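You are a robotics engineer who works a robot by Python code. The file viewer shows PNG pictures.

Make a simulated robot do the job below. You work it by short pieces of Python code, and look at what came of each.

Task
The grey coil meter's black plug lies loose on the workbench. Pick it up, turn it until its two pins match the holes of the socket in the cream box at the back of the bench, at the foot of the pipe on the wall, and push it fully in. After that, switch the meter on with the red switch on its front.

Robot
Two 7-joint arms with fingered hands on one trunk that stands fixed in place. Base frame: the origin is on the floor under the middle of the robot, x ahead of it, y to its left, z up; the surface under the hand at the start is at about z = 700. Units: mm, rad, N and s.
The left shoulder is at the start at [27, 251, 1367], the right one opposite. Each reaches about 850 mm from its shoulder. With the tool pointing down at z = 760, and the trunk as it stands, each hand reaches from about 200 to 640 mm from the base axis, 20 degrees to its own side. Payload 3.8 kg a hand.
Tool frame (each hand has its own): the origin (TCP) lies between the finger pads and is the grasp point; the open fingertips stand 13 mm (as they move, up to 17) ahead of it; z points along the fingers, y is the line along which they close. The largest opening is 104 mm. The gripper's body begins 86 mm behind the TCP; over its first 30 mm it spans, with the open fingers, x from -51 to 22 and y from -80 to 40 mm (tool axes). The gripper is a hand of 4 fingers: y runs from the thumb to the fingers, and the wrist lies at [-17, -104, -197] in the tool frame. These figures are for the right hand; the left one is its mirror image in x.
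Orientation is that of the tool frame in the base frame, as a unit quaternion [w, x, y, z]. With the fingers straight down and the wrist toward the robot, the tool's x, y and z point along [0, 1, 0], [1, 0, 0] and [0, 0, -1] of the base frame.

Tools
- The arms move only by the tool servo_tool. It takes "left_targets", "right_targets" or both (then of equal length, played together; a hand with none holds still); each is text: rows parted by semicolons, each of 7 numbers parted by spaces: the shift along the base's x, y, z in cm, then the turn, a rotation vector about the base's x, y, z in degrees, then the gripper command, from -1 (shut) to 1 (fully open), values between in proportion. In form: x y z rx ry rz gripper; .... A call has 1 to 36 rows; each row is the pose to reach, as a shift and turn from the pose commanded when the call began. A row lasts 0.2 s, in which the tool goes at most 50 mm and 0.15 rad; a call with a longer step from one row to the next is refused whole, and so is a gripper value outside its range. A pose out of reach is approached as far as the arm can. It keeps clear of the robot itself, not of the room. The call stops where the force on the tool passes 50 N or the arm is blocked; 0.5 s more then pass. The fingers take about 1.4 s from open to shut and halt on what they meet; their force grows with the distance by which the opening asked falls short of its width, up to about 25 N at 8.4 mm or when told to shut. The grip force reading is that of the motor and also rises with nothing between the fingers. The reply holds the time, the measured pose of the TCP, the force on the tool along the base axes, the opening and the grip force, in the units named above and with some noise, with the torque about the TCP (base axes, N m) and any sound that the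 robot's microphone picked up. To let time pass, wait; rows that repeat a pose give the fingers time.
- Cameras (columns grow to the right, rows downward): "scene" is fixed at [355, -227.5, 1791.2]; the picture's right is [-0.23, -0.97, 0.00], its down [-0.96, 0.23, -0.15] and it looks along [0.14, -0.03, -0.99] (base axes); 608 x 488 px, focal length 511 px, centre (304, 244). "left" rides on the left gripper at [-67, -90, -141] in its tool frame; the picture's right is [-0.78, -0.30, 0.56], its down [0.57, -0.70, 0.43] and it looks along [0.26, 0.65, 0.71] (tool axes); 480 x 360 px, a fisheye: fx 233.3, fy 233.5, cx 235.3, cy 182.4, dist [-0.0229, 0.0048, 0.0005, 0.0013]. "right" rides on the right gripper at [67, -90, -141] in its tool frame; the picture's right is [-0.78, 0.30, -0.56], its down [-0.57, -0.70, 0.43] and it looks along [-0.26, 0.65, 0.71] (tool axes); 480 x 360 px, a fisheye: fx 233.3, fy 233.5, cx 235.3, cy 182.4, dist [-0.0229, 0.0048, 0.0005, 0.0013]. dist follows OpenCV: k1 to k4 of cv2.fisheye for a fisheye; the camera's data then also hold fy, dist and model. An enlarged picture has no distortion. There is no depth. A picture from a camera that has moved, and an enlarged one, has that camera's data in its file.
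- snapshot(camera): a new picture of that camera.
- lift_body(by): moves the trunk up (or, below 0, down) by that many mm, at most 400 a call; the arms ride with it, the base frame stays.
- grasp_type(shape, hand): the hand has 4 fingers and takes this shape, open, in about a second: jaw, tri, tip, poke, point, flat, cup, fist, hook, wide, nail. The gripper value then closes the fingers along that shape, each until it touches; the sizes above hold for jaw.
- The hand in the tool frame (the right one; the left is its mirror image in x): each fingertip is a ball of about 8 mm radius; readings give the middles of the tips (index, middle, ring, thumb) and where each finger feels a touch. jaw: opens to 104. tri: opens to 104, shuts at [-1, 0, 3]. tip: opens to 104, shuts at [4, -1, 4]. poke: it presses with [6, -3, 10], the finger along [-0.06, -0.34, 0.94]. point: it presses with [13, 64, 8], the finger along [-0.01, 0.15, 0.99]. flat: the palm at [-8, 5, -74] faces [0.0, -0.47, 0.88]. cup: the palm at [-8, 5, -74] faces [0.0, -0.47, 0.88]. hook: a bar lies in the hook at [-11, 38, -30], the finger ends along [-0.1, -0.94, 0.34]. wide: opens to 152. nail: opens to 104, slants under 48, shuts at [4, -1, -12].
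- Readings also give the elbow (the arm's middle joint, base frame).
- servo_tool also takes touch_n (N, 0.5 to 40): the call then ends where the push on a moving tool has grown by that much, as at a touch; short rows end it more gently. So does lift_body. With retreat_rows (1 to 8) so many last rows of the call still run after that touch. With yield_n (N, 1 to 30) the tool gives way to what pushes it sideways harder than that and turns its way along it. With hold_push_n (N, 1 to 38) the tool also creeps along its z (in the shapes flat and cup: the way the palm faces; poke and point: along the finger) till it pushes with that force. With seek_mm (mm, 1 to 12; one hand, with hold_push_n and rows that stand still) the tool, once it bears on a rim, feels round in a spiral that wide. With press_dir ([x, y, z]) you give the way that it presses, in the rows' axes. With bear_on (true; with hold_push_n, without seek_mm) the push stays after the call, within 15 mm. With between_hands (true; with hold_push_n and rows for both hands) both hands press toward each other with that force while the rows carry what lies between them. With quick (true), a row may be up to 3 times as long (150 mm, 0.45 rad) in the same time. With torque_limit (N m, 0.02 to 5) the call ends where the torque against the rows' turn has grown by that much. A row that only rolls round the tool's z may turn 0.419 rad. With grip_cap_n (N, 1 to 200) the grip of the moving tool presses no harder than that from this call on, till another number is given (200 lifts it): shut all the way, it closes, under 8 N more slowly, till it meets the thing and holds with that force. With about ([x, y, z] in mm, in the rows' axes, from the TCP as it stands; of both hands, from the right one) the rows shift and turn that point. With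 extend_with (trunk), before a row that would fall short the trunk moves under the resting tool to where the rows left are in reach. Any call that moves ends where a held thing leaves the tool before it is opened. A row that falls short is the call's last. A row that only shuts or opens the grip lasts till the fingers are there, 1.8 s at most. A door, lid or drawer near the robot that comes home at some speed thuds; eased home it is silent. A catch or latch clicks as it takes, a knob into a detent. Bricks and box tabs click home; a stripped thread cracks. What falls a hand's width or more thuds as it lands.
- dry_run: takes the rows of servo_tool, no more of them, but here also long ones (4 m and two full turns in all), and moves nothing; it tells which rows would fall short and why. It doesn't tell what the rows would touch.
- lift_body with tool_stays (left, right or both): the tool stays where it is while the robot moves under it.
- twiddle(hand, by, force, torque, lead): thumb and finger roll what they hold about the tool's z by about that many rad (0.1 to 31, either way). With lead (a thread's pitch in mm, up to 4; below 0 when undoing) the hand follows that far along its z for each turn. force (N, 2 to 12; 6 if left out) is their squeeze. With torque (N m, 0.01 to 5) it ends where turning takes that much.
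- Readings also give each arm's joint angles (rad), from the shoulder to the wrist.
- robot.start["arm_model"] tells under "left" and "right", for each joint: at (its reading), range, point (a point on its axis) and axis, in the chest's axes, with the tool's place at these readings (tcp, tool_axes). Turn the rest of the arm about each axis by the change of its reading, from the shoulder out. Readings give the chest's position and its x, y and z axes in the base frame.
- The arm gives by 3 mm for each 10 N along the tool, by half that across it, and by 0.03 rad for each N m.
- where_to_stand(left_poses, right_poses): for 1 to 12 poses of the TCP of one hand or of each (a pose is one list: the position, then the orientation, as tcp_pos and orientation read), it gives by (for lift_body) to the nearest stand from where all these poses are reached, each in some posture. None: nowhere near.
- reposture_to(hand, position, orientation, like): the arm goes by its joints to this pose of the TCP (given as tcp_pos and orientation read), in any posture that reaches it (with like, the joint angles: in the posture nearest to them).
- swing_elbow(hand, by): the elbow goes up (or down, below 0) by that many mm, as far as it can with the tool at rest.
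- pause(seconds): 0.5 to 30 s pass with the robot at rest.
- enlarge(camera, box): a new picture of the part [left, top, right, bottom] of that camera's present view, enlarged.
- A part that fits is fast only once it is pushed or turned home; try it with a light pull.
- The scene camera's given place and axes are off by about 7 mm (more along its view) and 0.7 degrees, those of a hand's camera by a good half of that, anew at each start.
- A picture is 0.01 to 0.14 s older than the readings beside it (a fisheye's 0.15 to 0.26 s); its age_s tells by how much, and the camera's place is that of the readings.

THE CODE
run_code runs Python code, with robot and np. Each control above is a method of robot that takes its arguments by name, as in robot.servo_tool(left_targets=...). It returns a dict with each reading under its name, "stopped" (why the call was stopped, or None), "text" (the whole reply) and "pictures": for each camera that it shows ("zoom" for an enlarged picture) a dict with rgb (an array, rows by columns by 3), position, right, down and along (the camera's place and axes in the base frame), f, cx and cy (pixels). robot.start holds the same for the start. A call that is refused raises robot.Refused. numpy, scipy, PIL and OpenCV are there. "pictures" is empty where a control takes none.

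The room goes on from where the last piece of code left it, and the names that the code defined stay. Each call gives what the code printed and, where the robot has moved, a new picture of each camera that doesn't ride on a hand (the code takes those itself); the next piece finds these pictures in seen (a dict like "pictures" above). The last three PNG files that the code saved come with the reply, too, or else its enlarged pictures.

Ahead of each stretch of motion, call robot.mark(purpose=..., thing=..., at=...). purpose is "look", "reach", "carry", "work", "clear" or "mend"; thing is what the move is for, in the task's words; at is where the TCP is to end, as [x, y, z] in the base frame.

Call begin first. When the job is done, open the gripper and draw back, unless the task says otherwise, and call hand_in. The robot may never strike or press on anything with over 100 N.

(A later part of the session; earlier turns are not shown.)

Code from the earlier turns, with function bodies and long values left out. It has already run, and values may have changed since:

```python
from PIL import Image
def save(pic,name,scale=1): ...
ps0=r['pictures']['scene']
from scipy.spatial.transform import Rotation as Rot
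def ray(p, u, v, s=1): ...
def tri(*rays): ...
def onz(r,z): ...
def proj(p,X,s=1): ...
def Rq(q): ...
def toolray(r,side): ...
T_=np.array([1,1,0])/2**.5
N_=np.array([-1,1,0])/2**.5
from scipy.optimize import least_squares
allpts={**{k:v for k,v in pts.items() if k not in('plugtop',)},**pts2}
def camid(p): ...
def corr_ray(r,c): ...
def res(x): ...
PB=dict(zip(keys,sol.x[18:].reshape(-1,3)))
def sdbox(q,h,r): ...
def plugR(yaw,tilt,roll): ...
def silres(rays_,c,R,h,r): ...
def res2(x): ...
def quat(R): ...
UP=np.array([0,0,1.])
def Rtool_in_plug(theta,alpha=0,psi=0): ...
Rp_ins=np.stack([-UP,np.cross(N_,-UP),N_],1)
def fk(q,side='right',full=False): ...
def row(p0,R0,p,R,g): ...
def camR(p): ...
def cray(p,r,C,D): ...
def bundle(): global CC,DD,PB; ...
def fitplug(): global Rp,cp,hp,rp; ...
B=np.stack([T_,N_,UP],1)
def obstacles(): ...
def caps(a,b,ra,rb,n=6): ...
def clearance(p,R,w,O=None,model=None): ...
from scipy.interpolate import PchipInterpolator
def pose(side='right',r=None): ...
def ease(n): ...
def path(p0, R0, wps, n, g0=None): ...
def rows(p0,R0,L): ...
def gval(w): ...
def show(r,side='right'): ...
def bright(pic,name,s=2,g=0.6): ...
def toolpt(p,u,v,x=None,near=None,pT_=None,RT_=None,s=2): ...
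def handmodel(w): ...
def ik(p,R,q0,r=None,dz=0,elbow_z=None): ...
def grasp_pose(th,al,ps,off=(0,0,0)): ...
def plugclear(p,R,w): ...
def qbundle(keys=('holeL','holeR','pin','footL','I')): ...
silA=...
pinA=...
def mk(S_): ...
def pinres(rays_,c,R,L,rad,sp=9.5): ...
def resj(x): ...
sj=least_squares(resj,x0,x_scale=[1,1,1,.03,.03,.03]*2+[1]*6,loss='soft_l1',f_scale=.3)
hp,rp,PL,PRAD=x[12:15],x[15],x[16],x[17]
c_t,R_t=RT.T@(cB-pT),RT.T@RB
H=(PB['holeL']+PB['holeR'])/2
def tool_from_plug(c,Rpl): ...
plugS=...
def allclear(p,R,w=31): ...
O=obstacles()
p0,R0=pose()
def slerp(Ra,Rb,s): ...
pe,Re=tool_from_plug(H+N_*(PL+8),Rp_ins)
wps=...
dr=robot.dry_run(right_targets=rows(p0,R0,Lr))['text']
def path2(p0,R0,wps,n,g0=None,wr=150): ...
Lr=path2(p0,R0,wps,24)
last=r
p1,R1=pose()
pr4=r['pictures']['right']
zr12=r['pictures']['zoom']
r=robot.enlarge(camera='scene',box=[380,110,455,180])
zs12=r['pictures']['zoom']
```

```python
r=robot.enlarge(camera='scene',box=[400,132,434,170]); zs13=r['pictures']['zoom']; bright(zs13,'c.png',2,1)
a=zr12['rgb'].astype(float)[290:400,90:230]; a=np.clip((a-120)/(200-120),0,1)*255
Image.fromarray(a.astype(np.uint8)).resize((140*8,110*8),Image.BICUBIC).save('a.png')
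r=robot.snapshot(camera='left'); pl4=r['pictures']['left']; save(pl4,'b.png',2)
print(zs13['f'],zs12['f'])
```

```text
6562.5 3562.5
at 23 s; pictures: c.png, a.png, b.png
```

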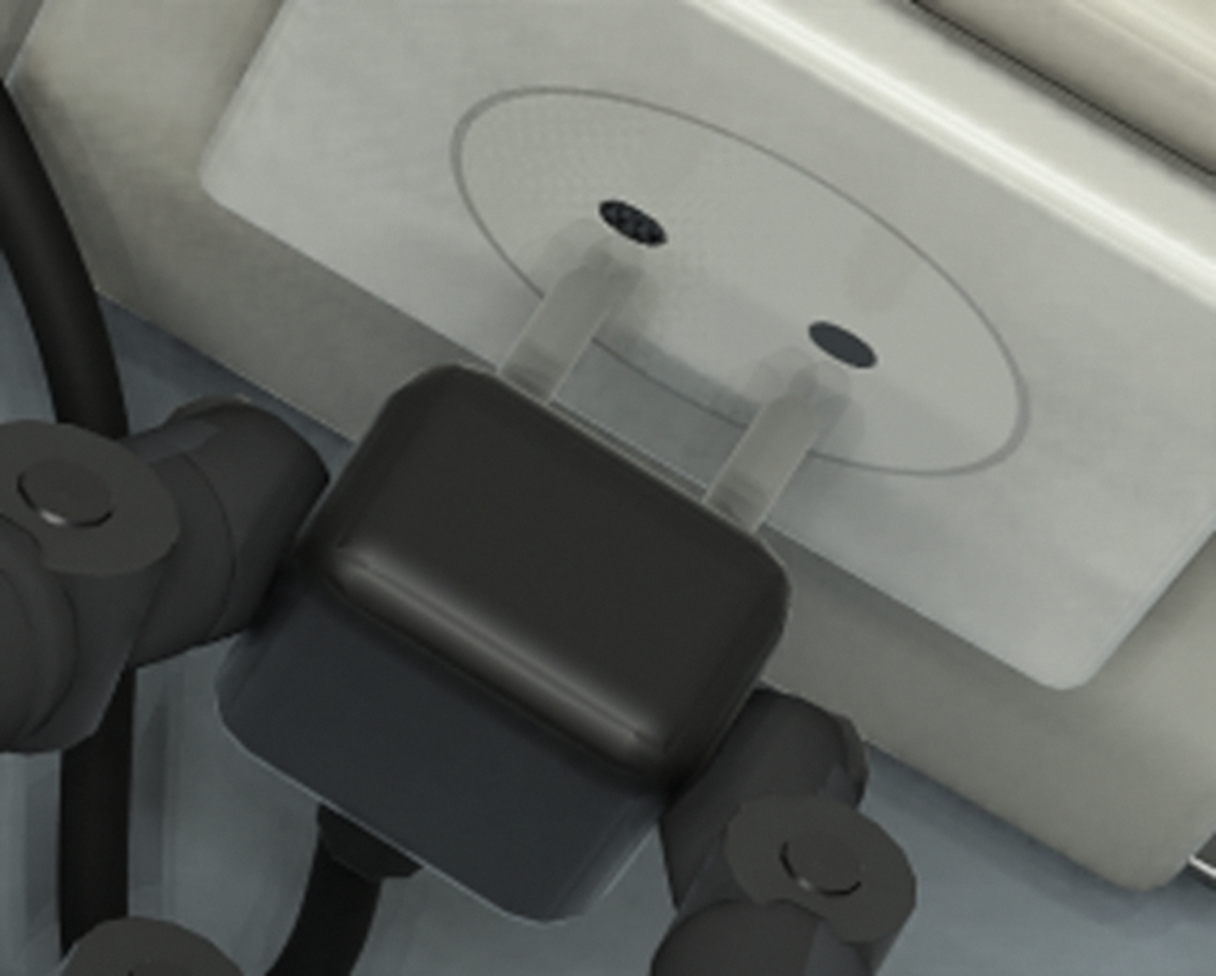

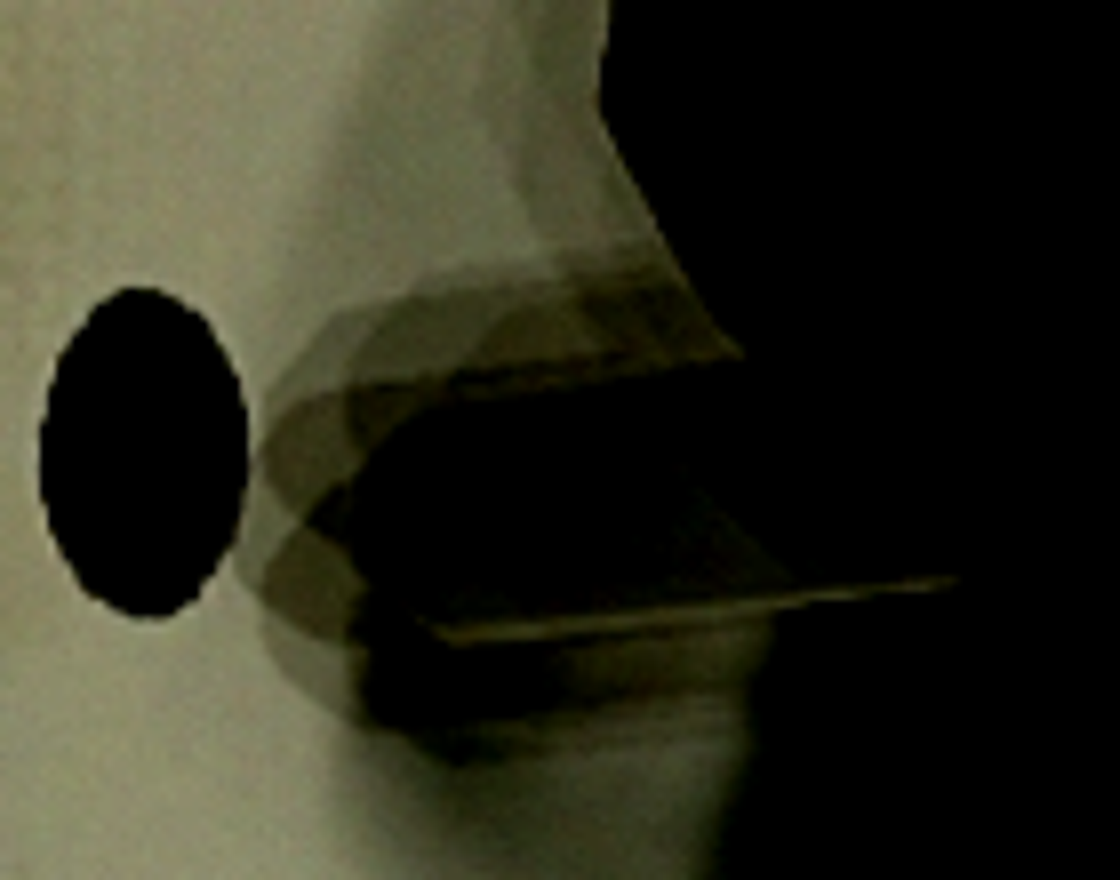

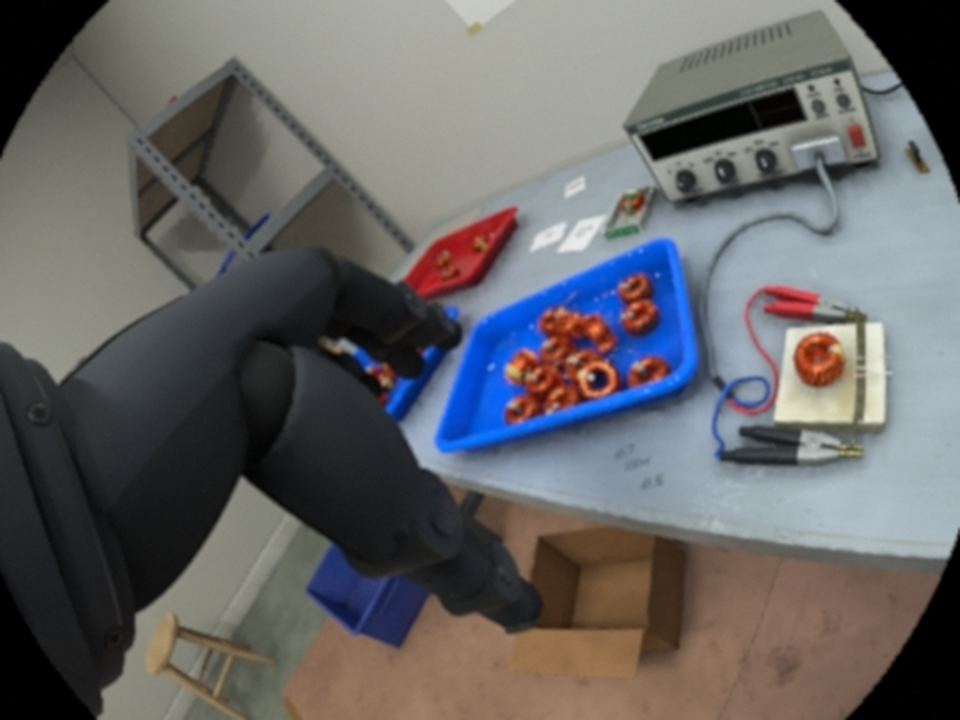

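```python
for p in (zr12,pr4): p['cam']=1;p['pose']=7
for p in (zs12,zs13): p['cam']=0;p['pose']=0
allpts['holeL']+=[(zr12,216,693,2),(zs13,632.5,222.5,2)];allpts['holeR']+=[(zr12,300,498,2),(zs13,842.5,344.5,2)]
qbundle()
H=(PB['holeL']+PB['holeR'])/2
silC=[(zr12,2,[(660,222),(685,226),(728,262),(778,330),(840,418),(895,495),(905,540),(898,590),(890,632),(485,790),(450,755),(420,722),(365,668),(343,632),(332,598),(340,555),(365,500),(400,415),(430,345),(453,290),(478,265),(500,254),(560,238),(618,226)]),
(zs13,2,[(455,364),(425,374),(390,405),(355,455),(330,485),(245,630),(222,665),(218,700),(235,735),(320,795),(420,862),(515,917),(550,923),(585,908),(625,860),(755,690),(785,635),(791,595),(775,555),(745,530),(700,503),(630,457),(560,410),(495,374)])]
pinC=[(zr12,2,[(365,669.3),(330,674.5),(292.5,680.8),(267.5,710),(292.5,740.8),(355,734.5),(417.5,726.8)]),
(zs13,2,[(498,368),(540,303),(565,272),(552,402),(585,348),(618,298),(703,500),(740,440),(772,393),(758,530),(795,472),(825,422)])]
rC,rpC=mk(silC),mk(pinC)
def resC(x):
    R=Rot.from_rotvec(B@x[3:]).as_matrix()@Rp_ins;c=B@x[:3]
    return np.r_[silres(rC,c,R,hp,rp),pinres(rpC,c,R,PL,PRAD)]
sc=least_squares(resC,np.r_[(H+N_*39)@B,0,0,0],x_scale=[1,1,1,.03,.03,.03],loss='soft_l1',f_scale=.3)
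print(sc.x[:3],np.degrees(sc.x[3:]),sc.fun)
cC=B@sc.x[:3];RC=Rot.from_rotvec(B@sc.x[3:]).as_matrix()@Rp_ins
for sy,k in((-9.5,'holeL'),(9.5,'holeR')): print(k,(cC+RC@[0,sy,-PL]-PB[k])@B)
pT,RT=pose();print('in tool',RT.T@(cC-pT),c_t,np.degrees(Rot.from_matrix(RT.T@RC@R_t.T).as_rotvec()))
print('tips in plug',(np.array(last['right_fingertips'])@RT.T+pT-cC)@RC)
print('hole line',(PB['holeL']-PB['holeR'])@B, 'meter front',(PB['dispBR']-PB['bandBR'])@B,(PB['footL']-PB['footR'])@B)
```

```text
[[ 2.44  1.06  1.99 -0.06 -0.09 -0.04]
 [ 2.69 -3.11 -1.94  0.21 -0.15 -0.11]
 [ 2.83 -0.24  4.19  0.07  0.03 -0.03]]
[[ 0.02  0.01  0.   -0.   -0.   -0.  ]
 [-0.06  0.01 -0.1  -0.04 -0.04  0.04]
 [ 0.07 -0.06 -0.06  0.05  0.04 -0.01]
 [-0.03 -0.02  0.06  0.01  0.    0.01]
 [-0.03  0.05  0.11 -0.04 -0.03  0.  ]
 [-0.21  0.1  -0.03  0.02 -0.02 -0.07]
 [ 0.53 -0.17  0.04  0.03  0.07  0.  ]
 [ 0.01  0.04 -0.01 -0.01  0.   -0.  ]]
holeL [ 647.49 -534.36  796.62] t,n 80.0 -835.7 [0.2, 0.1, 0.1, 0.1, 0.2, 0.0, 0.2]
holeR [ 633.99 -547.91  796.5 ] t,n 60.9 -835.7 [0.2, 0.0, 0.1, 0.1, 0.1, 0.0, 0.1]
pin [ 667.05 -464.38  702.4 ] t,n 143.3 -800.0 [0.7, 0.4, 0.2, 0.7, 0.4, 0.4]
I [ 701.51 -252.59  765.23] t,n 317.4 -674.7 [0.1, 0.0, 0.1, 0.1]
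footL [ 704.27 -499.58  702.92] t,n 144.7 -851.3 [0.2, 0.1, 0.0, 0.1]
[  71.38 -800.59  795.68] [ 3.5  -0.3  -1.58] [-0.03  0.09  0.27  0.36  0.31  0.31 -0.06  0.14  0.27  0.18  0.29  0.25  0.45  0.01  0.   -0.04 -0.1   0.04  0.08  0.18  0.05  0.1   0.26  0.16
 -0.17 -0.37 -0.16 -0.    0.35 -0.09  0.04 -0.14 -0.35 -0.14  0.17 -0.07 -0.06 -0.2  -0.18  0.56  0.22 -0.12 -0.23 -0.1  -0.16  0.    0.23 -0.04
 -0.17 -0.22 -0.29  0.05  0.13  0.1   0.07  0.16  0.17  0.08  0.15  0.01  0.46  0.04  0.15  0.47  0.15  0.13  0.54]
holeL [ 0.04  4.05 -2.79]
holeR [ 0.17  4.61 -2.74]
in tool [ 5.69 -0.27  4.17] [ 4.56 -1.03  1.29] [-1.32 -3.68  0.65]
tips in plug [[ -4.01  22.62   0.25]
 [ -8.74  -8.93  62.91]
 [  6.08 -11.23  76.44]
 [  5.33 -23.73   0.68]]
hole line [19.12  0.04  0.13] meter front [ 62.39  -0.11 -39.34] [149.    -0.27   0.42]
at 23 s; pictures: none, as the robot has not moved
```

```python
rA,rpA=mk(silA),mk(pinA)
def resj2(x):
    h,rr,L,rad=x[12:15],x[15],x[16],x[17]
    RA=plugR(*x[3:6]);R=Rot.from_rotvec(B@x[9:12]).as_matrix()@Rp_ins;c=B@x[6:9]
    return np.r_[.5*silres(rA,x[:3],RA,h,rr),.5*pinres(rpA,x[:3],RA,L,rad),silres(rC,c,R,h,rr),pinres(rpC,c,R,L,rad,9.55)]
sj2=least_squares(resj2,np.r_[sj.x[:6],sc.x,hp,rp,PL,PRAD],x_scale=[1,1,1,.03,.03,.03]*2+[1]*6,loss='soft_l1',f_scale=.3)
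x=sj2.x;print(x[6:9],np.degrees(x[9:12]),x[12:],np.std(sj2.fun[-len(rC)-len(rpC):]))
cov=np.linalg.inv(sj2.jac.T@sj2.jac)*0.2**2;sd=np.sqrt(np.diag(cov));print('sd',sd[6:9],np.degrees(sd[9:12]))
hp,rp,PL,PRAD=x[12:15],x[15],x[16],x[17]
cC=B@x[6:9];RC=Rot.from_rotvec(B@x[9:12]).as_matrix()@Rp_ins
for sy,k in((-9.55,'holeL'),(9.55,'holeR')): print(k,(cC+RC@[0,sy,-PL]-PB[k])@B)
c_t,R_t=RT.T@(cC-pT),RT.T@RC
print('tips in plug',(np.array(last['right_fingertips'])@RT.T+pT-cC)@RC)
pa,Ra=tool_from_plug(H+N_*(PL+1.5),Rp_ins);print((pa-pT)@B,np.degrees(Rot.from_matrix(Ra@RT.T).as_rotvec())@B)
print(robot.dry_run(right_targets=rows(pT,RT,[(pa,Ra,-1),(pa-N_*24,Ra,-1)]))['text'])
print(ik(pa-N_*21,Ra,np.array(last['right_joint angles'])),allclear(pa-N_*21,Ra))
```

```text
[  71.36 -800.55  795.71] [ 3.58 -0.26 -1.59] [19.88 17.67 11.87  5.79 31.34  2.4 ] 0.19221582311555238
sd [0.06 0.08 0.12] [0.34 0.31 0.18]
holeL [ 0.05  3.61 -2.84]
holeR [ 0.08  4.18 -2.78]
tips in plug [[ -3.97  22.6    0.21]
 [ -8.63  -8.94  62.88]
 [  6.21 -11.25  76.39]
 [  5.34 -23.76   0.63]]
[-1.11 -2.53  0.46] [-3.58  0.26  1.59]
every row is in reach
right fingertips at the last pose, as now bent (base frame): [[617.0, -550.0, 801.0], [594.0, -484.0, 806.0], [587.0, -473.0, 791.0], [649.0, -518.0, 792.0]]
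(array([ 0.8 ,  0.22, -0.09,  1.32, -1.04, -1.69,  2.58]), 0.0, array([ 298.7 , -318.2 ,  791.57]), array([ 591.72, -316.1 ,  851.66])) {'index': 5.3, 'thumb': 4.8, 'tuck': 41.5, 'palm': 69.4, 'wrist': 59.1, 'cam': 115.4, 'plug': -8.6}
at 23 s; pictures: scene
```

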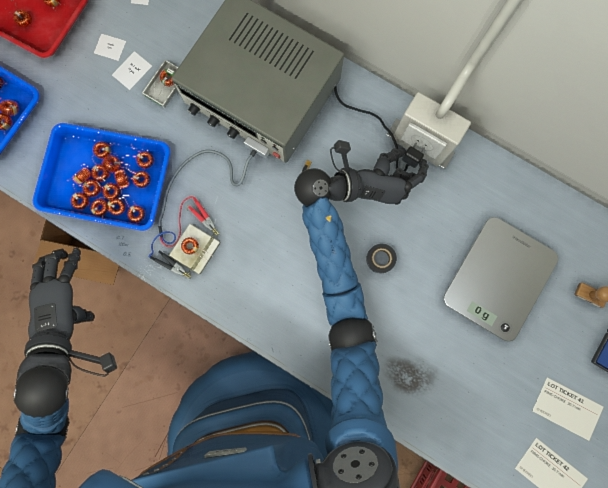

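```python
p0,R0=pose()
L=[(p0+(pa-p0)*s,slerp(R0,Ra,s),-1) for s in (.3,.7,1)]+[(pa-N_*d,Ra,-1) for d in (.7,2,3.5,5,6.5)]
robot.mark(purpose='work',thing="the black plug, into the socket",at=[float(a) for a in pa-N_*21])
r=robot.servo_tool(right_targets=rows(p0,R0,L),touch_n=5);last=r;show(r)
p1,R1=pose();print('from aim',(p1-pa)@B,np.degrees(Rot.from_matrix(R1@Ra.T).as_rotvec())@B,'F',np.array(r['right_wrist_force'])@B)
r=robot.enlarge(camera='right',box=[170,180,255,265]); zr14=r['pictures']['zoom']; bright(zr14,'b.png',2,.8); r14=last
r=robot.enlarge(camera='scene',box=[400,132,434,170]); zs14=r['pictures']['zoom']; bright(zs14,'c.png',2,1)
```

```text
stopped: None
t: 25.2
right_tcp_pos: [615.9, -518.3, 794.4]
right_orientation: [0.248, 0.758, -0.348, 0.493]
right_wrist_force: [-0.6, 0.8, -0.3]
right_torque: [0.01, 0.08, 0.08]
right_opening: 29.3
right_gripper_force: 25.3
right_shape: tip
right_fingertips: [[9.4, 22.4, 4.7], [-11.4, -2.7, -57.6], [-30.4, -4.2, -64.3], [-2.0, -24.8, 2.8]]
right_touch: [[9.4, 16.7, 3.3], -, -, [-1.1, -19.0, 3.2]]
right_joint angles: [0.744, 0.215, -0.098, 1.403, -1.061, -1.728, 2.571]
right_elbow: [282.6, -315.0, 784.4]
right joints allow a turn about the tool's z of: [3.84, -6.283]
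trunk travel left (down, up): [-197.0, 559.0]
chest position: [87.9, 0.5, 1047.6]
chest axes: [[0.9733, 0.0001, -0.2295], [0.0, 1.0, 0.0002], [0.2295, -0.0002, 0.9733]]
from aim [-1.64 -5.18  1.44] [-0.3  -0.12  0.04] F [ 0.14  0.99 -0.3 ]
at 25 s; pictures: scene, b.png, c.png
```

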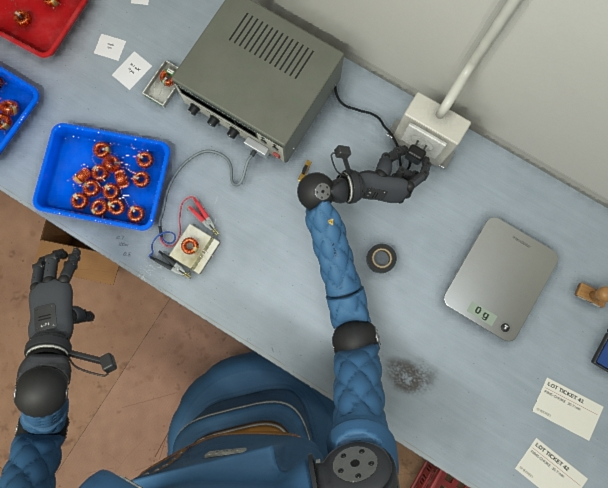

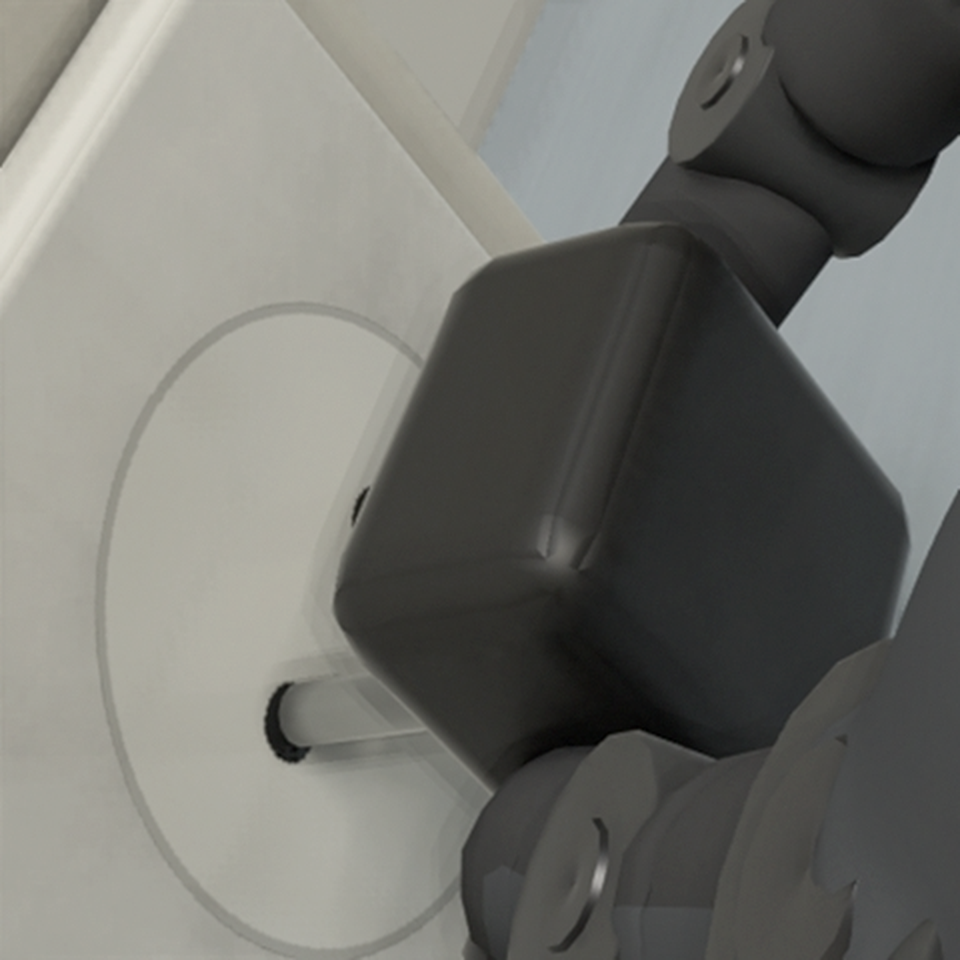

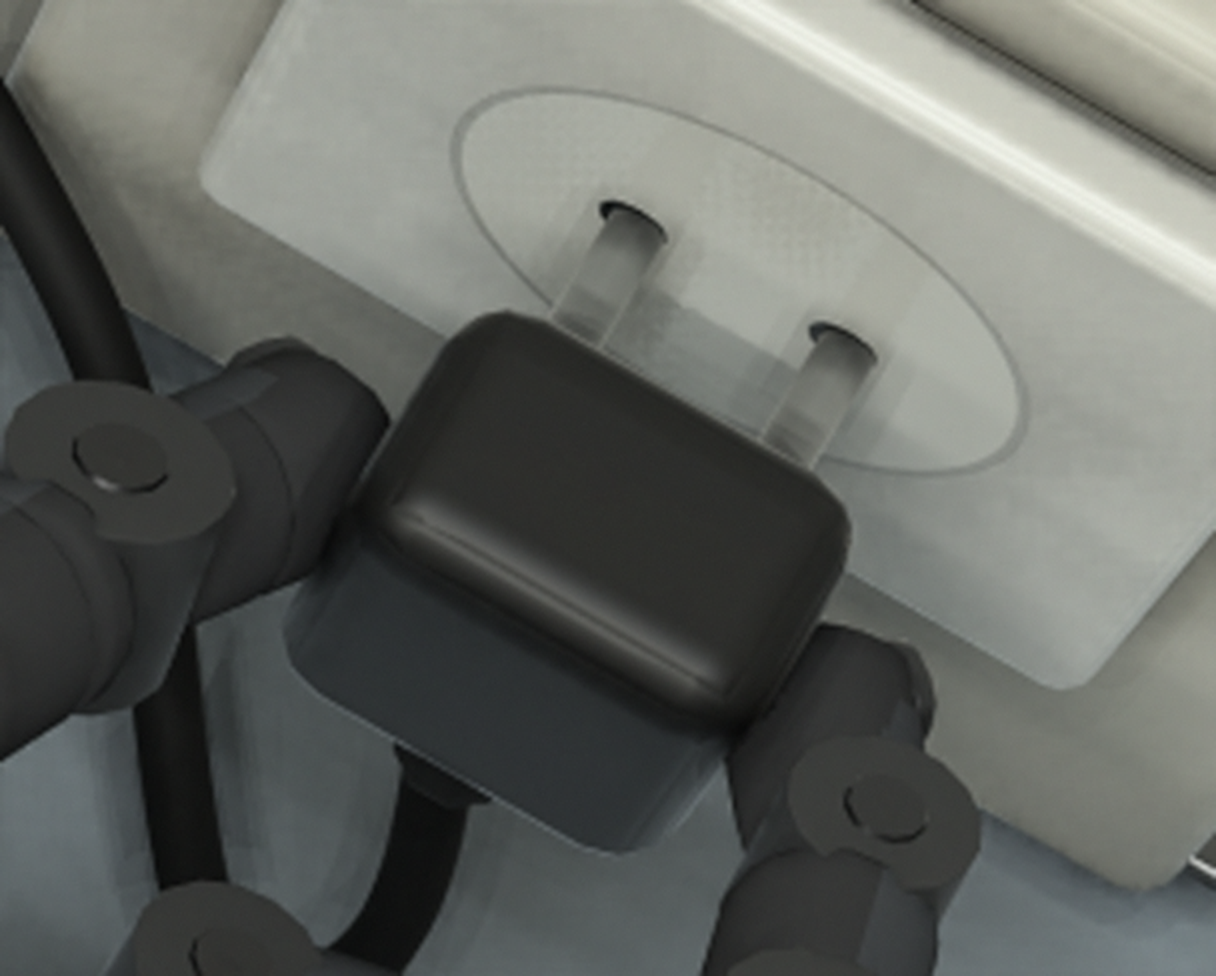

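```python
p0,R0=pose();pin0=p0.copy()
L=[(p0-N_*d+(T_*.6-UP*.4)*min(1,d/4),R0,-1) for d in (1.5,3.5,5.5,7.5,9.5,11.5,13.5,15.5,17,18.5,20)]
r=robot.servo_tool(right_targets=rows(p0,R0,L),touch_n=22);last=r;show(r)
p1,R1=pose();print('moved',(p1-p0)@B,np.degrees(Rot.from_matrix(R1@R0.T).as_rotvec())@B,'F',np.array(r['right_wrist_force'])@B)
r=robot.enlarge(camera='right',box=[170,180,255,265]); zr15=r['pictures']['zoom']; bright(zr15,'b.png',2,.8); r15=last
r=robot.enlarge(camera='scene',box=[400,132,434,170]); zs15=r['pictures']['zoom']; bright(zs15,'c.png',2,1)
```

```text
stopped: None
t: 27.9
right_tcp_pos: [627.1, -526.6, 793.8]
right_orientation: [0.248, 0.757, -0.351, 0.493]
right_wrist_force: [-13.0, 10.2, 1.4]
right_torque: [0.05, -0.07, -0.06]
right_opening: 31.0
right_gripper_force: 25.1
right_shape: tip
right_fingertips: [[8.9, 23.0, 3.9], [-11.4, -2.7, -57.6], [-30.4, -4.2, -64.3], [-1.3, -23.7, 2.1]]
right_touch: [[8.3, 18.6, 2.9], -, -, [-0.7, -18.3, 1.9]]
right_joint angles: [0.784, 0.218, -0.091, 1.328, -1.054, -1.7, 2.594]
right_elbow: [297.2, -318.3, 790.7]
right joints allow a turn about the tool's z of: [4.014, -6.283]
trunk travel left (down, up): [-197.0, 559.0]
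chest position: [87.4, 0.6, 1049.2]
chest axes: [[0.9736, -0.0002, -0.2283], [0.0, 1.0, -0.0008], [0.2283, 0.0008, 0.9736]]
moved [  2.05 -13.79  -0.6 ] [-0.  -0.2 -0.3] F [-1.98 16.4   1.4 ]
at 28 s; pictures: scene, b.png, c.png
```

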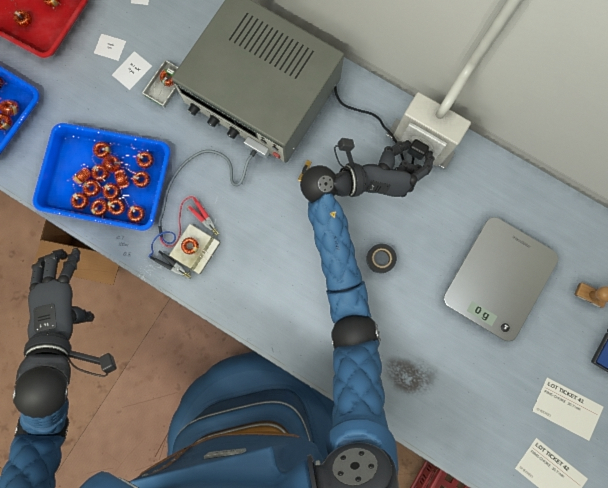

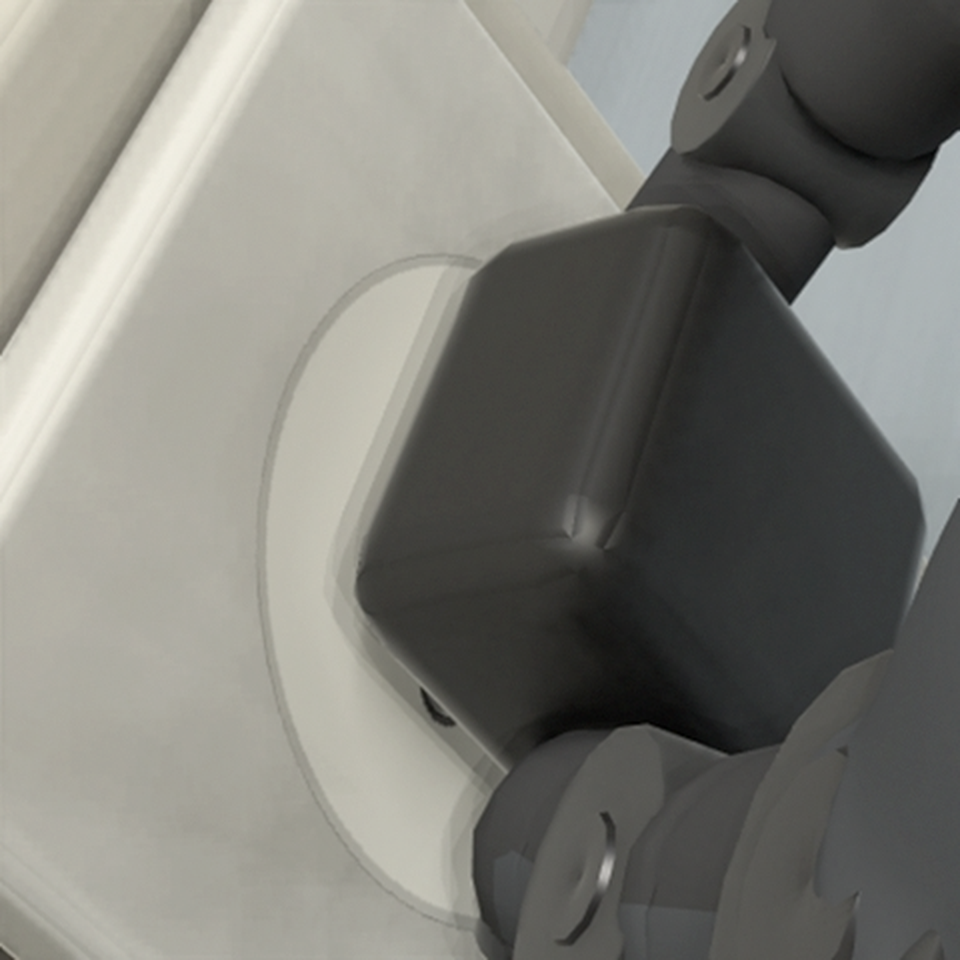

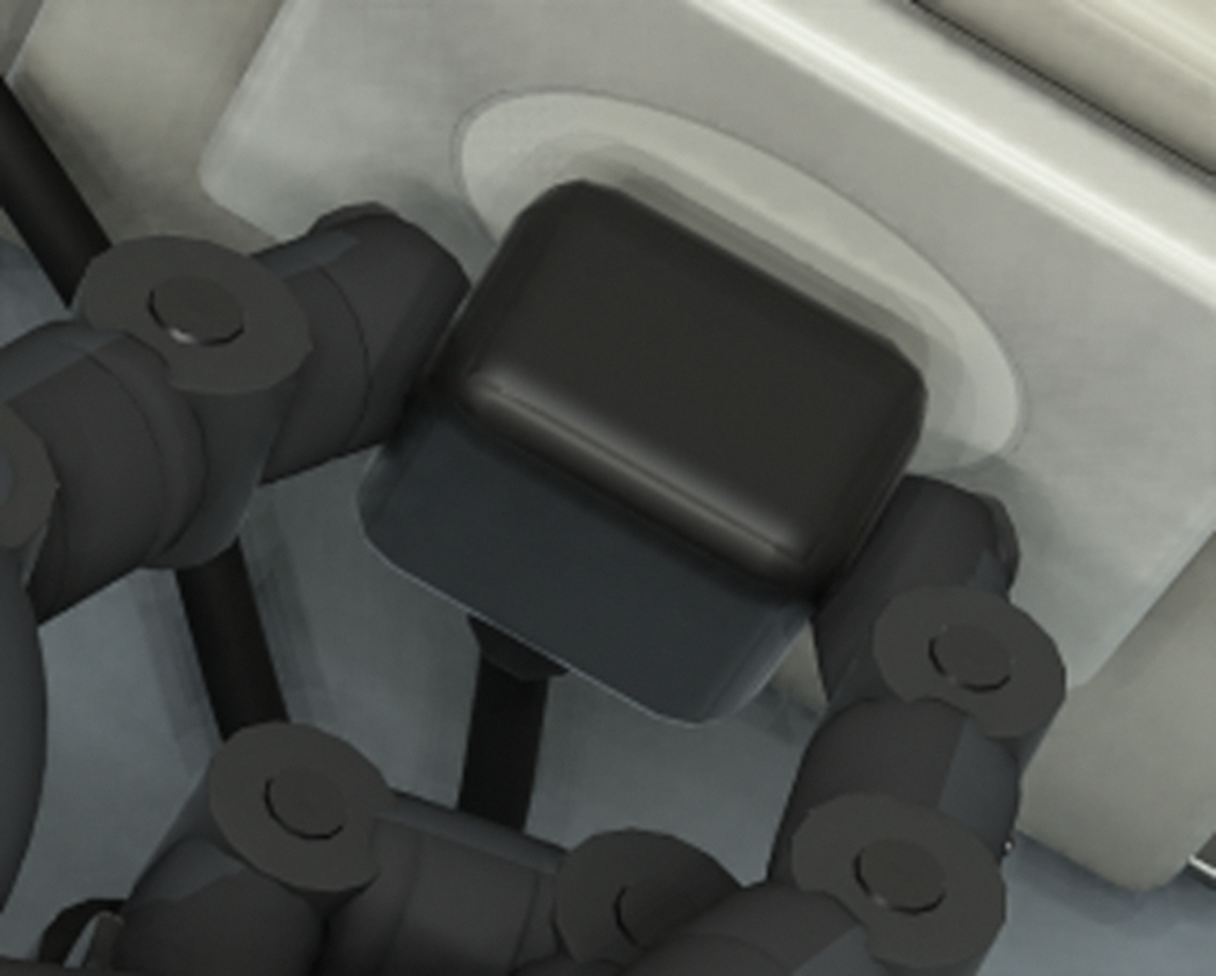

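```python
def fitnow(S_,x0=None):
    rr=mk(S_)
    f=lambda x:np.r_[silres(rr,B@x[:3],Rot.from_rotvec(B@x[3:]).as_matrix()@Rp_ins,hp,rp)]
    s=least_squares(f,np.r_[(H+N_*14)@B,0,0,0] if x0 is None else x0,x_scale=[1,1,1,.03,.03,.03],loss='soft_l1',f_scale=.3)
    print('centre from holes',s.x[:3]-H@B,'gap',s.x[1]-H@N_-hp[2],'turn',np.degrees(s.x[3:]),'rms',np.std(s.fun));return s.x
zr15['cam']=1;zr15['pose']=99;zs15['cam']=0;zs15['pose']=0
x15=fitnow([(zr15,2,[(675,204),(700,208),(742,245),(792,308),(860,405),(917,485),(926,525),(920,580),(905,630),(505,770),(460,717),(420,672),(372,617),(357,595),(360,560),(400,458),(440,355),(470,280),(495,254),(515,243),(570,226),(625,212)]),
(zs15,2,[(585,180),(555,189),(520,222),(475,285),(385,440),(362,480),(358,515),(378,552),(470,612),(570,670),(655,715),(695,724),(730,708),(765,680),(905,472),(922,425),(925,385),(905,355),(880,335),(800,292),(700,237),(620,192)])])
pT,RT=pose();print('tip centres from plate',((np.array(last['right_fingertips'])@RT.T+pT-H)@N_))
```

```text
centre from holes [-0.45 16.26  0.  ] gap 4.381809249181339 turn [-0.31 -0.04  0.74] rms 0.19320872370624162
tip centres from plate [15.22 76.78 90.2  16.09]
at 28 s; pictures: none, as the robot has not moved
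```

```python
p0,R0=pose()
L=[(p0-N_*d,R0,-1) for d in (1.5,3,4.5,6,7,8,9,10)]
r=robot.servo_tool(right_targets=rows(p0,R0,L),touch_n=13);last=r;show(r)
p1,R1=pose();print('moved',(p1-p0)@B,np.degrees(Rot.from_matrix(R1@R0.T).as_rotvec())@B,'F',np.array(r['right_wrist_force'])@B)
r=robot.enlarge(camera='right',box=[170,180,255,265]); zr16=r['pictures']['zoom']; bright(zr16,'b.png',2,.8); r16=last
r=robot.enlarge(camera='scene',box=[400,132,434,170]); zs16=r['pictures']['zoom']; bright(zs16,'c.png',2,1)
```

```text
stopped: None
t: 30.0
right_tcp_pos: [631.6, -530.4, 793.5]
right_orientation: [0.248, 0.755, -0.355, 0.493]
right_wrist_force: [-21.4, 20.0, 1.4]
right_torque: [0.15, -0.24, -0.18]
right_opening: 32.1
right_gripper_force: 25.0
right_shape: tip
right_fingertips: [[8.8, 22.6, 2.8], [-11.4, -2.7, -57.6], [-30.4, -4.2, -64.3], [-3.1, -21.8, 1.4]]
right_touch: [[9.2, 18.9, 2.9], -, -, [-3.2, -17.5, 2.8]]
right_joint angles: [0.808, 0.218, -0.084, 1.288, -1.051, -1.688, 2.609]
right_elbow: [302.4, -317.5, 793.8]
right joints allow a turn about the tool's z of: [4.014, -6.283]
trunk travel left (down, up): [-197.0, 559.0]
chest position: [86.7, 0.5, 1049.7]
chest axes: [[0.9738, -0.0002, -0.2275], [-0.0001, 1.0, -0.0015], [0.2275, 0.0014, 0.9738]]
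heard: snap
moved [ 0.49 -5.87 -0.3 ] [-0.04 -0.28 -0.43] F [-0.99 29.27  1.4 ]
at 30 s; pictures: scene, b.png, c.png
```

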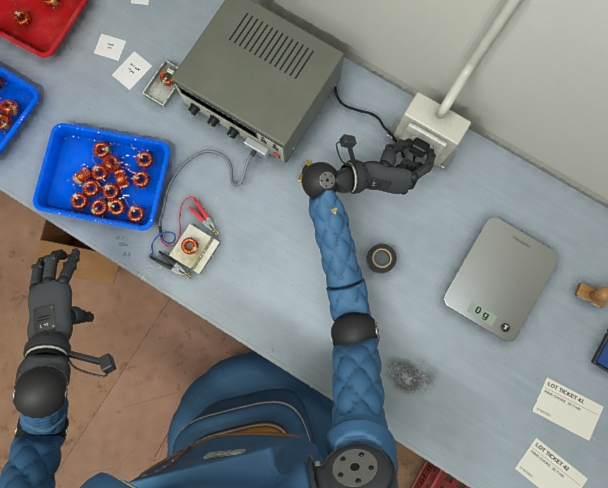

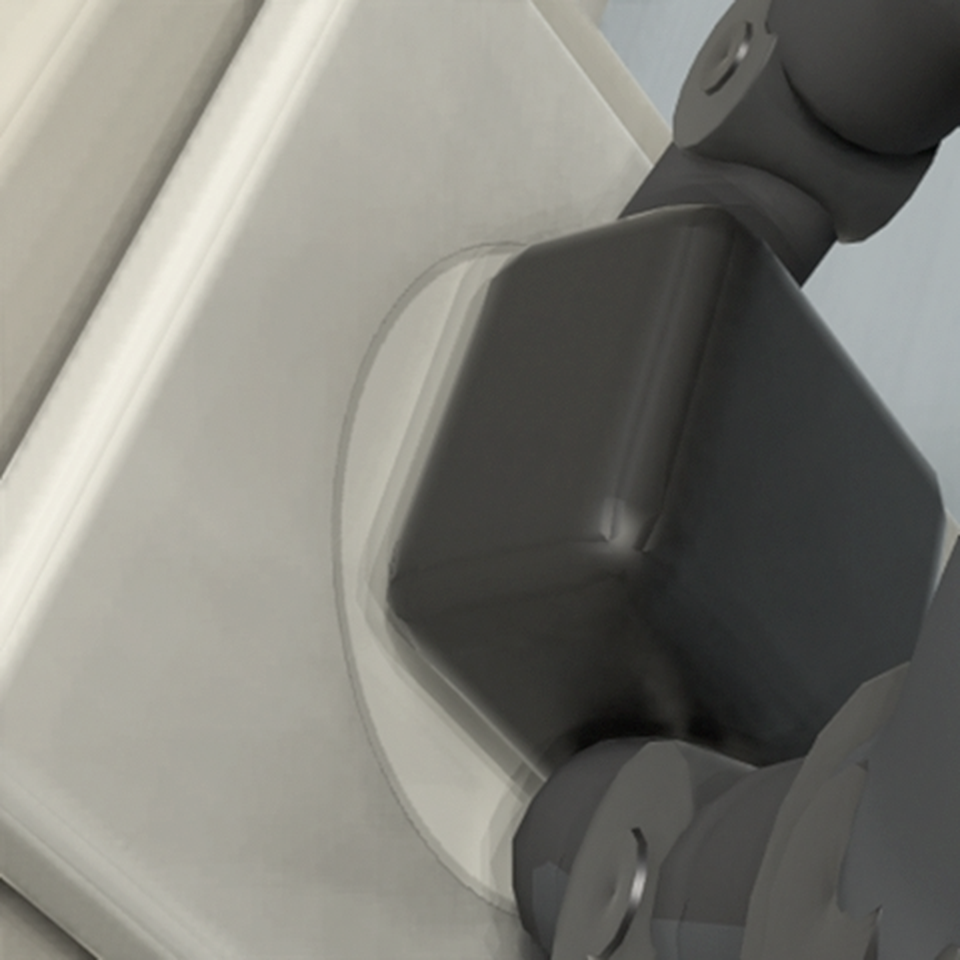

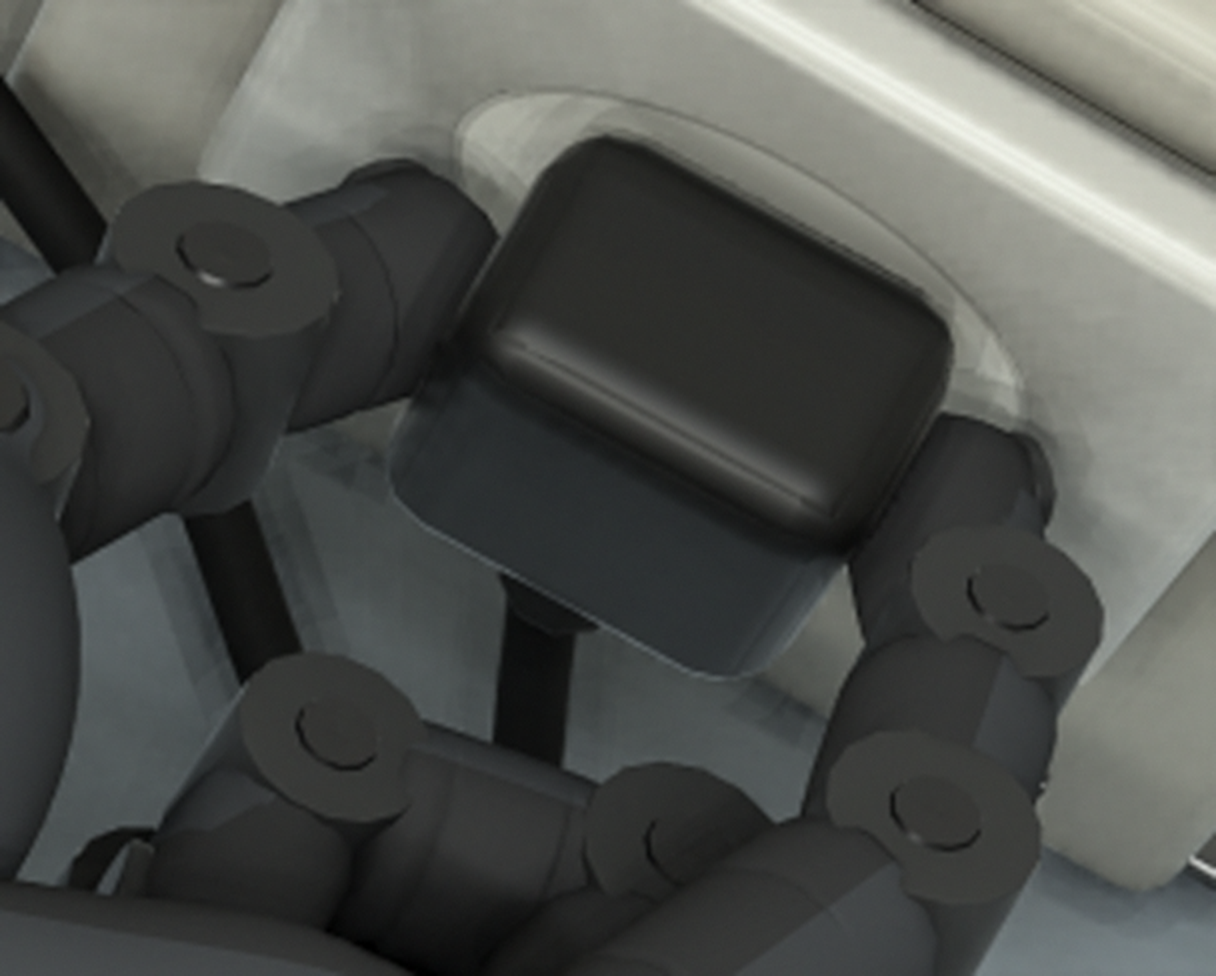

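```python
zr16['cam']=1;zr16['pose']=99;zs16['cam']=0;zs16['pose']=0
x16=fitnow([(zr16,2,[(700,204),(724,207),(765,243),(802,289),(870,383),(936,473),(944,512),(938,570),(928,610),(548,778),(500,730),(450,678),(404,625),(388,600),(390,565),(430,455),(465,358),(494,282),(520,254),(540,243),(595,226),(650,212)]),
(zs16,2,[(607,136),(580,146),(545,178),(498,240),(412,400),(392,440),(389,478),(408,513),(500,572),(600,630),(685,673),(722,680),(757,667),(790,637),(935,425),(950,380),(950,340),(930,308),(905,290),(825,247),(725,192),(645,148)])])
pT,RT=pose();print('tip centres from plate',((np.array(last['right_fingertips'])@RT.T+pT-H)@N_))
for k in ('swTL','swTR','swBR','I','C','connTR','bandBR'): print(k,PB[k]@B)
```

```text
centre from holes [-0.23 11.17 -0.5 ] gap -0.7038680226067466 turn [0.04 1.18 1.72] rms 0.6083718942557456
tip centres from plate [10.53 70.85 84.24 11.6 ]
swTL [ 324.01 -667.5   756.7 ]
swTR [ 309.92 -667.3   757.7 ]
swBR [ 310.31 -672.11  735.6 ]
I [ 317.43 -674.65  765.23]
C [ 319.48 -672.04  785.42]
connTR [ 337.4  -658.23  755.8 ]
bandBR [ 301.35 -674.72  813.11]
at 30 s; pictures: none, as the robot has not moved
```

```python
O=obstacles()
def addbox(name,a,b,r=1): O[name]=((np.array(a)+b)/2.,(np.array(b)-a)/2.,r)
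addbox('cable',[354,-660,700],[374,-595,751]);addbox('clear',[311,-676,777],[328,-670.5,794]);addbox('part',[250,-715,700],[272,-655,714])
addbox('plugin',[52,-836,750],[89,-811,817],5)
tape=onz(cray(ps0,ray(ps0,763,516,2),CC,DD),720)@B;print(tape);addbox('tape',tape-[32,32,20],tape+[32,32,2],1)
def pointmodel():
    m=handmodel(100);m['index']=np.array(caps([13,63,0],[12,57,-14],8,9.5,3)+caps([12,57,-14],[11,47,-34],9.5,11)+caps([11,47,-34],[8,23,-68],11,12))
    m['thumb']=np.array(caps([12,-12,-35],[14,-32,-50],9,12)+caps([14,-32,-50],[5,-35,-90],13,20));return m
def Rpress(beta,phi,rho):
    Rd=np.array([[0,0,1],[1,0,0],[0,1,0.]]) # x left, y up, z ahead
    return Rot.from_euler('ZYX',[beta,phi,rho],degrees=True).as_matrix()@Rd
SW=B@[317,-668.3,753]
q=np.array(last['right_joint angles']);p0,R0=pose()
print('now',Rot.from_matrix(R0@np.array([[0,0,1],[1,0,0],[0,1,0.]]).T).as_euler('ZYX',degrees=True))
for beta in (-35,-20,-5):
  for phi in (35,45,55):
    for rho in (15,40,65):
        R=Rpress(beta,phi,rho);p=SW+N_*(8-5)-R@[13,63,0]
        c=clearance(p,R,0,O,pointmodel());qq,e,el,wr=ik(p,R,q)
        print(beta,phi,rho,{k:(v[0],v[1]) for k,v in c.items() if k!='index' and v[0]<22},'ik',e,qq[[3,5]],round(el[2]),'turn',round(np.degrees(Rot.from_matrix(R@R0.T).magnitude())))
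```

```text
[  17.13 -605.    720.  ]
now [-51.89  23.03  88.48]
-35 35 15 {'thumb': (-8.5, 'bench'), 'tuck': (5.7, 'bench'), 'palm': (0.9, 'bench'), 'wrist': (-26.8, 'bench'), 'cam': (-5.8, 'bench')} ik 0.0 [ 1.32 -1.45] 757 turn 84
-35 35 40 {'thumb': (-8.0, 'cable'), 'tuck': (2.5, 'bench'), 'palm': (6.7, 'bench'), 'wrist': (-8.9, 'bench')} ik 0.0 [ 1.01 -1.58] 786 turn 60
-35 35 65 {'thumb': (-7.7, 'cable'), 'tuck': (-4.9, 'cable'), 'palm': (16.3, 'cable')} ik 0.0 [ 0.65 -1.67] 845 turn 37
-35 45 15 {'thumb': (8.4, 'bench'), 'tuck': (18.9, 'bench'), 'wrist': (17.2, 'bench')} ik 0.0 [ 1.47 -1.51] 761 turn 86
-35 45 40 {'thumb': (-5.4, 'cable'), 'tuck': (16.4, 'bench')} ik 0.0 [ 1.16 -1.63] 785 turn 63
-35 45 65 {'thumb': (-4.8, 'cable'), 'tuck': (-4.4, 'cable')} ik 0.0 [ 0.79 -1.71] 844 turn 42
-35 55 15 {} ik 0.0 [ 1.57 -1.61] 769 turn 90
-35 55 40 {'thumb': (-3.7, 'cable'), 'tuck': (20.9, 'cable')} ik 0.0 [ 1.25 -1.7 ] 791 turn 68
-35 55 65 {'thumb': (3.2, 'cable'), 'tuck': (-4.1, 'cable')} ik 0.0 [ 0.84 -1.76] 853 turn 48
-20 35 15 {'thumb': (-8.5, 'bench'), 'tuck': (5.7, 'bench'), 'palm': (0.9, 'bench'), 'wrist': (-26.8, 'bench'), 'cam': (-5.8, 'bench')} ik 0.0 [ 1.54 -1.25] 758 turn 93
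-20 35 40 {'thumb': (7.3, 'bench'), 'tuck': (2.5, 'bench'), 'palm': (6.7, 'bench'), 'wrist': (-8.9, 'bench')} ik 0.0 [ 1.37 -1.42] 756 turn 70
-20 35 65 {'thumb': (-7.8, 'cable'), 'tuck': (11.0, 'bench')} ik 0.0 [ 1.19 -1.54] 779 turn 49
-20 45 15 {'thumb': (8.4, 'bench'), 'tuck': (18.9, 'bench'), 'wrist': (17.2, 'bench')} ik 0.0 [ 1.68 -1.33] 767 turn 97
-20 45 40 {'thumb': (15.1, 'cable'), 'tuck': (16.4, 'bench')} ik 0.0 [ 1.49 -1.49] 760 turn 74
-20 45 65 {'thumb': (-4.6, 'cable'), 'tuck': (12.3, 'cable')} ik 0.0 [ 1.26 -1.62] 785 turn 54
-20 55 15 {} ik 0.0 [ 1.78 -1.44] 778 turn 101
-20 55 40 {'thumb': (16.5, 'cable')} ik 0.0 [ 1.56 -1.6 ] 768 turn 79
-20 55 65 {'thumb': (3.1, 'cable'), 'tuck': (12.9, 'cable')} ik 0.0 [ 1.28 -1.71] 797 turn 59
-5 35 15 {'thumb': (-8.5, 'bench'), 'tuck': (5.7, 'bench'), 'palm': (0.9, 'bench'), 'wrist': (-26.8, 'bench'), 'cam': (-5.8, 'bench')} ik 0.0 [ 1.66 -1.  ] 778 turn 104
-5 35 40 {'thumb': (7.3, 'bench'), 'tuck': (2.5, 'bench'), 'palm': (6.7, 'bench'), 'wrist': (-8.9, 'bench')} ik 0.0 [ 1.6  -1.22] 755 turn 82
-5 35 65 {'thumb': (9.7, 'cable'), 'tuck': (11.0, 'bench')} ik 0.0 [ 1.51 -1.39] 754 turn 63
-5 45 15 {'thumb': (8.4, 'bench'), 'tuck': (18.9, 'bench'), 'wrist': (17.2, 'bench')} ik 0.0 [ 1.8  -1.08] 794 turn 108
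-5 45 40 {'tuck': (16.4, 'bench')} ik 0.0 [ 1.71 -1.32] 762 turn 86
-5 45 65 {'thumb': (10.6, 'cable')} ik 0.0 [ 1.57 -1.5 ] 761 turn 66
-5 55 15 {} ik 0.0 [ 1.89 -1.19] 809 turn 112
-5 55 40 {} ik 0.0 [ 1.78 -1.45] 771 turn 91
-5 55 65 {'thumb': (13.1, 'cable')} ik 0.0 [ 1.58 -1.63] 771 turn 71
at 30 s; pictures: none, as the robot has not moved
```

```python
p0,R0=pose()
robot.mark(purpose='work',thing="the black plug, a light pull to check its seat",at=[float(a) for a in p0+N_*3])
L=[(p0+N_*d,R0,-1) for d in (3,7,10,12,12.8,12.8)]
r=robot.servo_tool(right_targets=rows(p0,R0,L));last=r;show(r)
p1,R1=pose();print('moved',(p1-p0)@B,'F',np.array(r['right_wrist_force'])@B)
r=robot.enlarge(camera='scene',box=[400,132,434,170]); zs17=r['pictures']['zoom']; bright(zs17,'c.png',2,1)
```

```text
stopped: None
t: 31.2
right_tcp_pos: [629.3, -529.6, 795.2]
right_orientation: [0.246, 0.756, -0.351, 0.494]
right_wrist_force: [-0.9, 3.2, -1.2]
right_torque: [0.14, -0.09, -0.05]
right_opening: 31.2
right_gripper_force: 25.0
right_shape: tip
right_fingertips: [[8.7, 21.5, 4.1], [-11.4, -2.7, -57.6], [-30.4, -4.2, -64.3], [-1.9, -23.1, 1.5]]
right_touch: [[9.5, 18.0, 3.1], -, -, [-1.8, -18.1, 2.0]]
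right_joint angles: [0.789, 0.218, -0.082, 1.325, -1.052, -1.689, 2.594]
right_elbow: [297.2, -320.3, 791.4]
right joints allow a turn about the tool's z of: [4.014, -6.283]
trunk travel left (down, up): [-197.0, 559.0]
chest position: [87.4, 0.4, 1048.7]
chest axes: [[0.9733, 0.0001, -0.2295], [-0.0001, 1.0, 0.0001], [0.2295, -0.0001, 0.9733]]
moved [-1.06  2.19  1.7 ] F [ 1.63  2.9  -1.2 ]
at 31 s; pictures: scene, c.png
```

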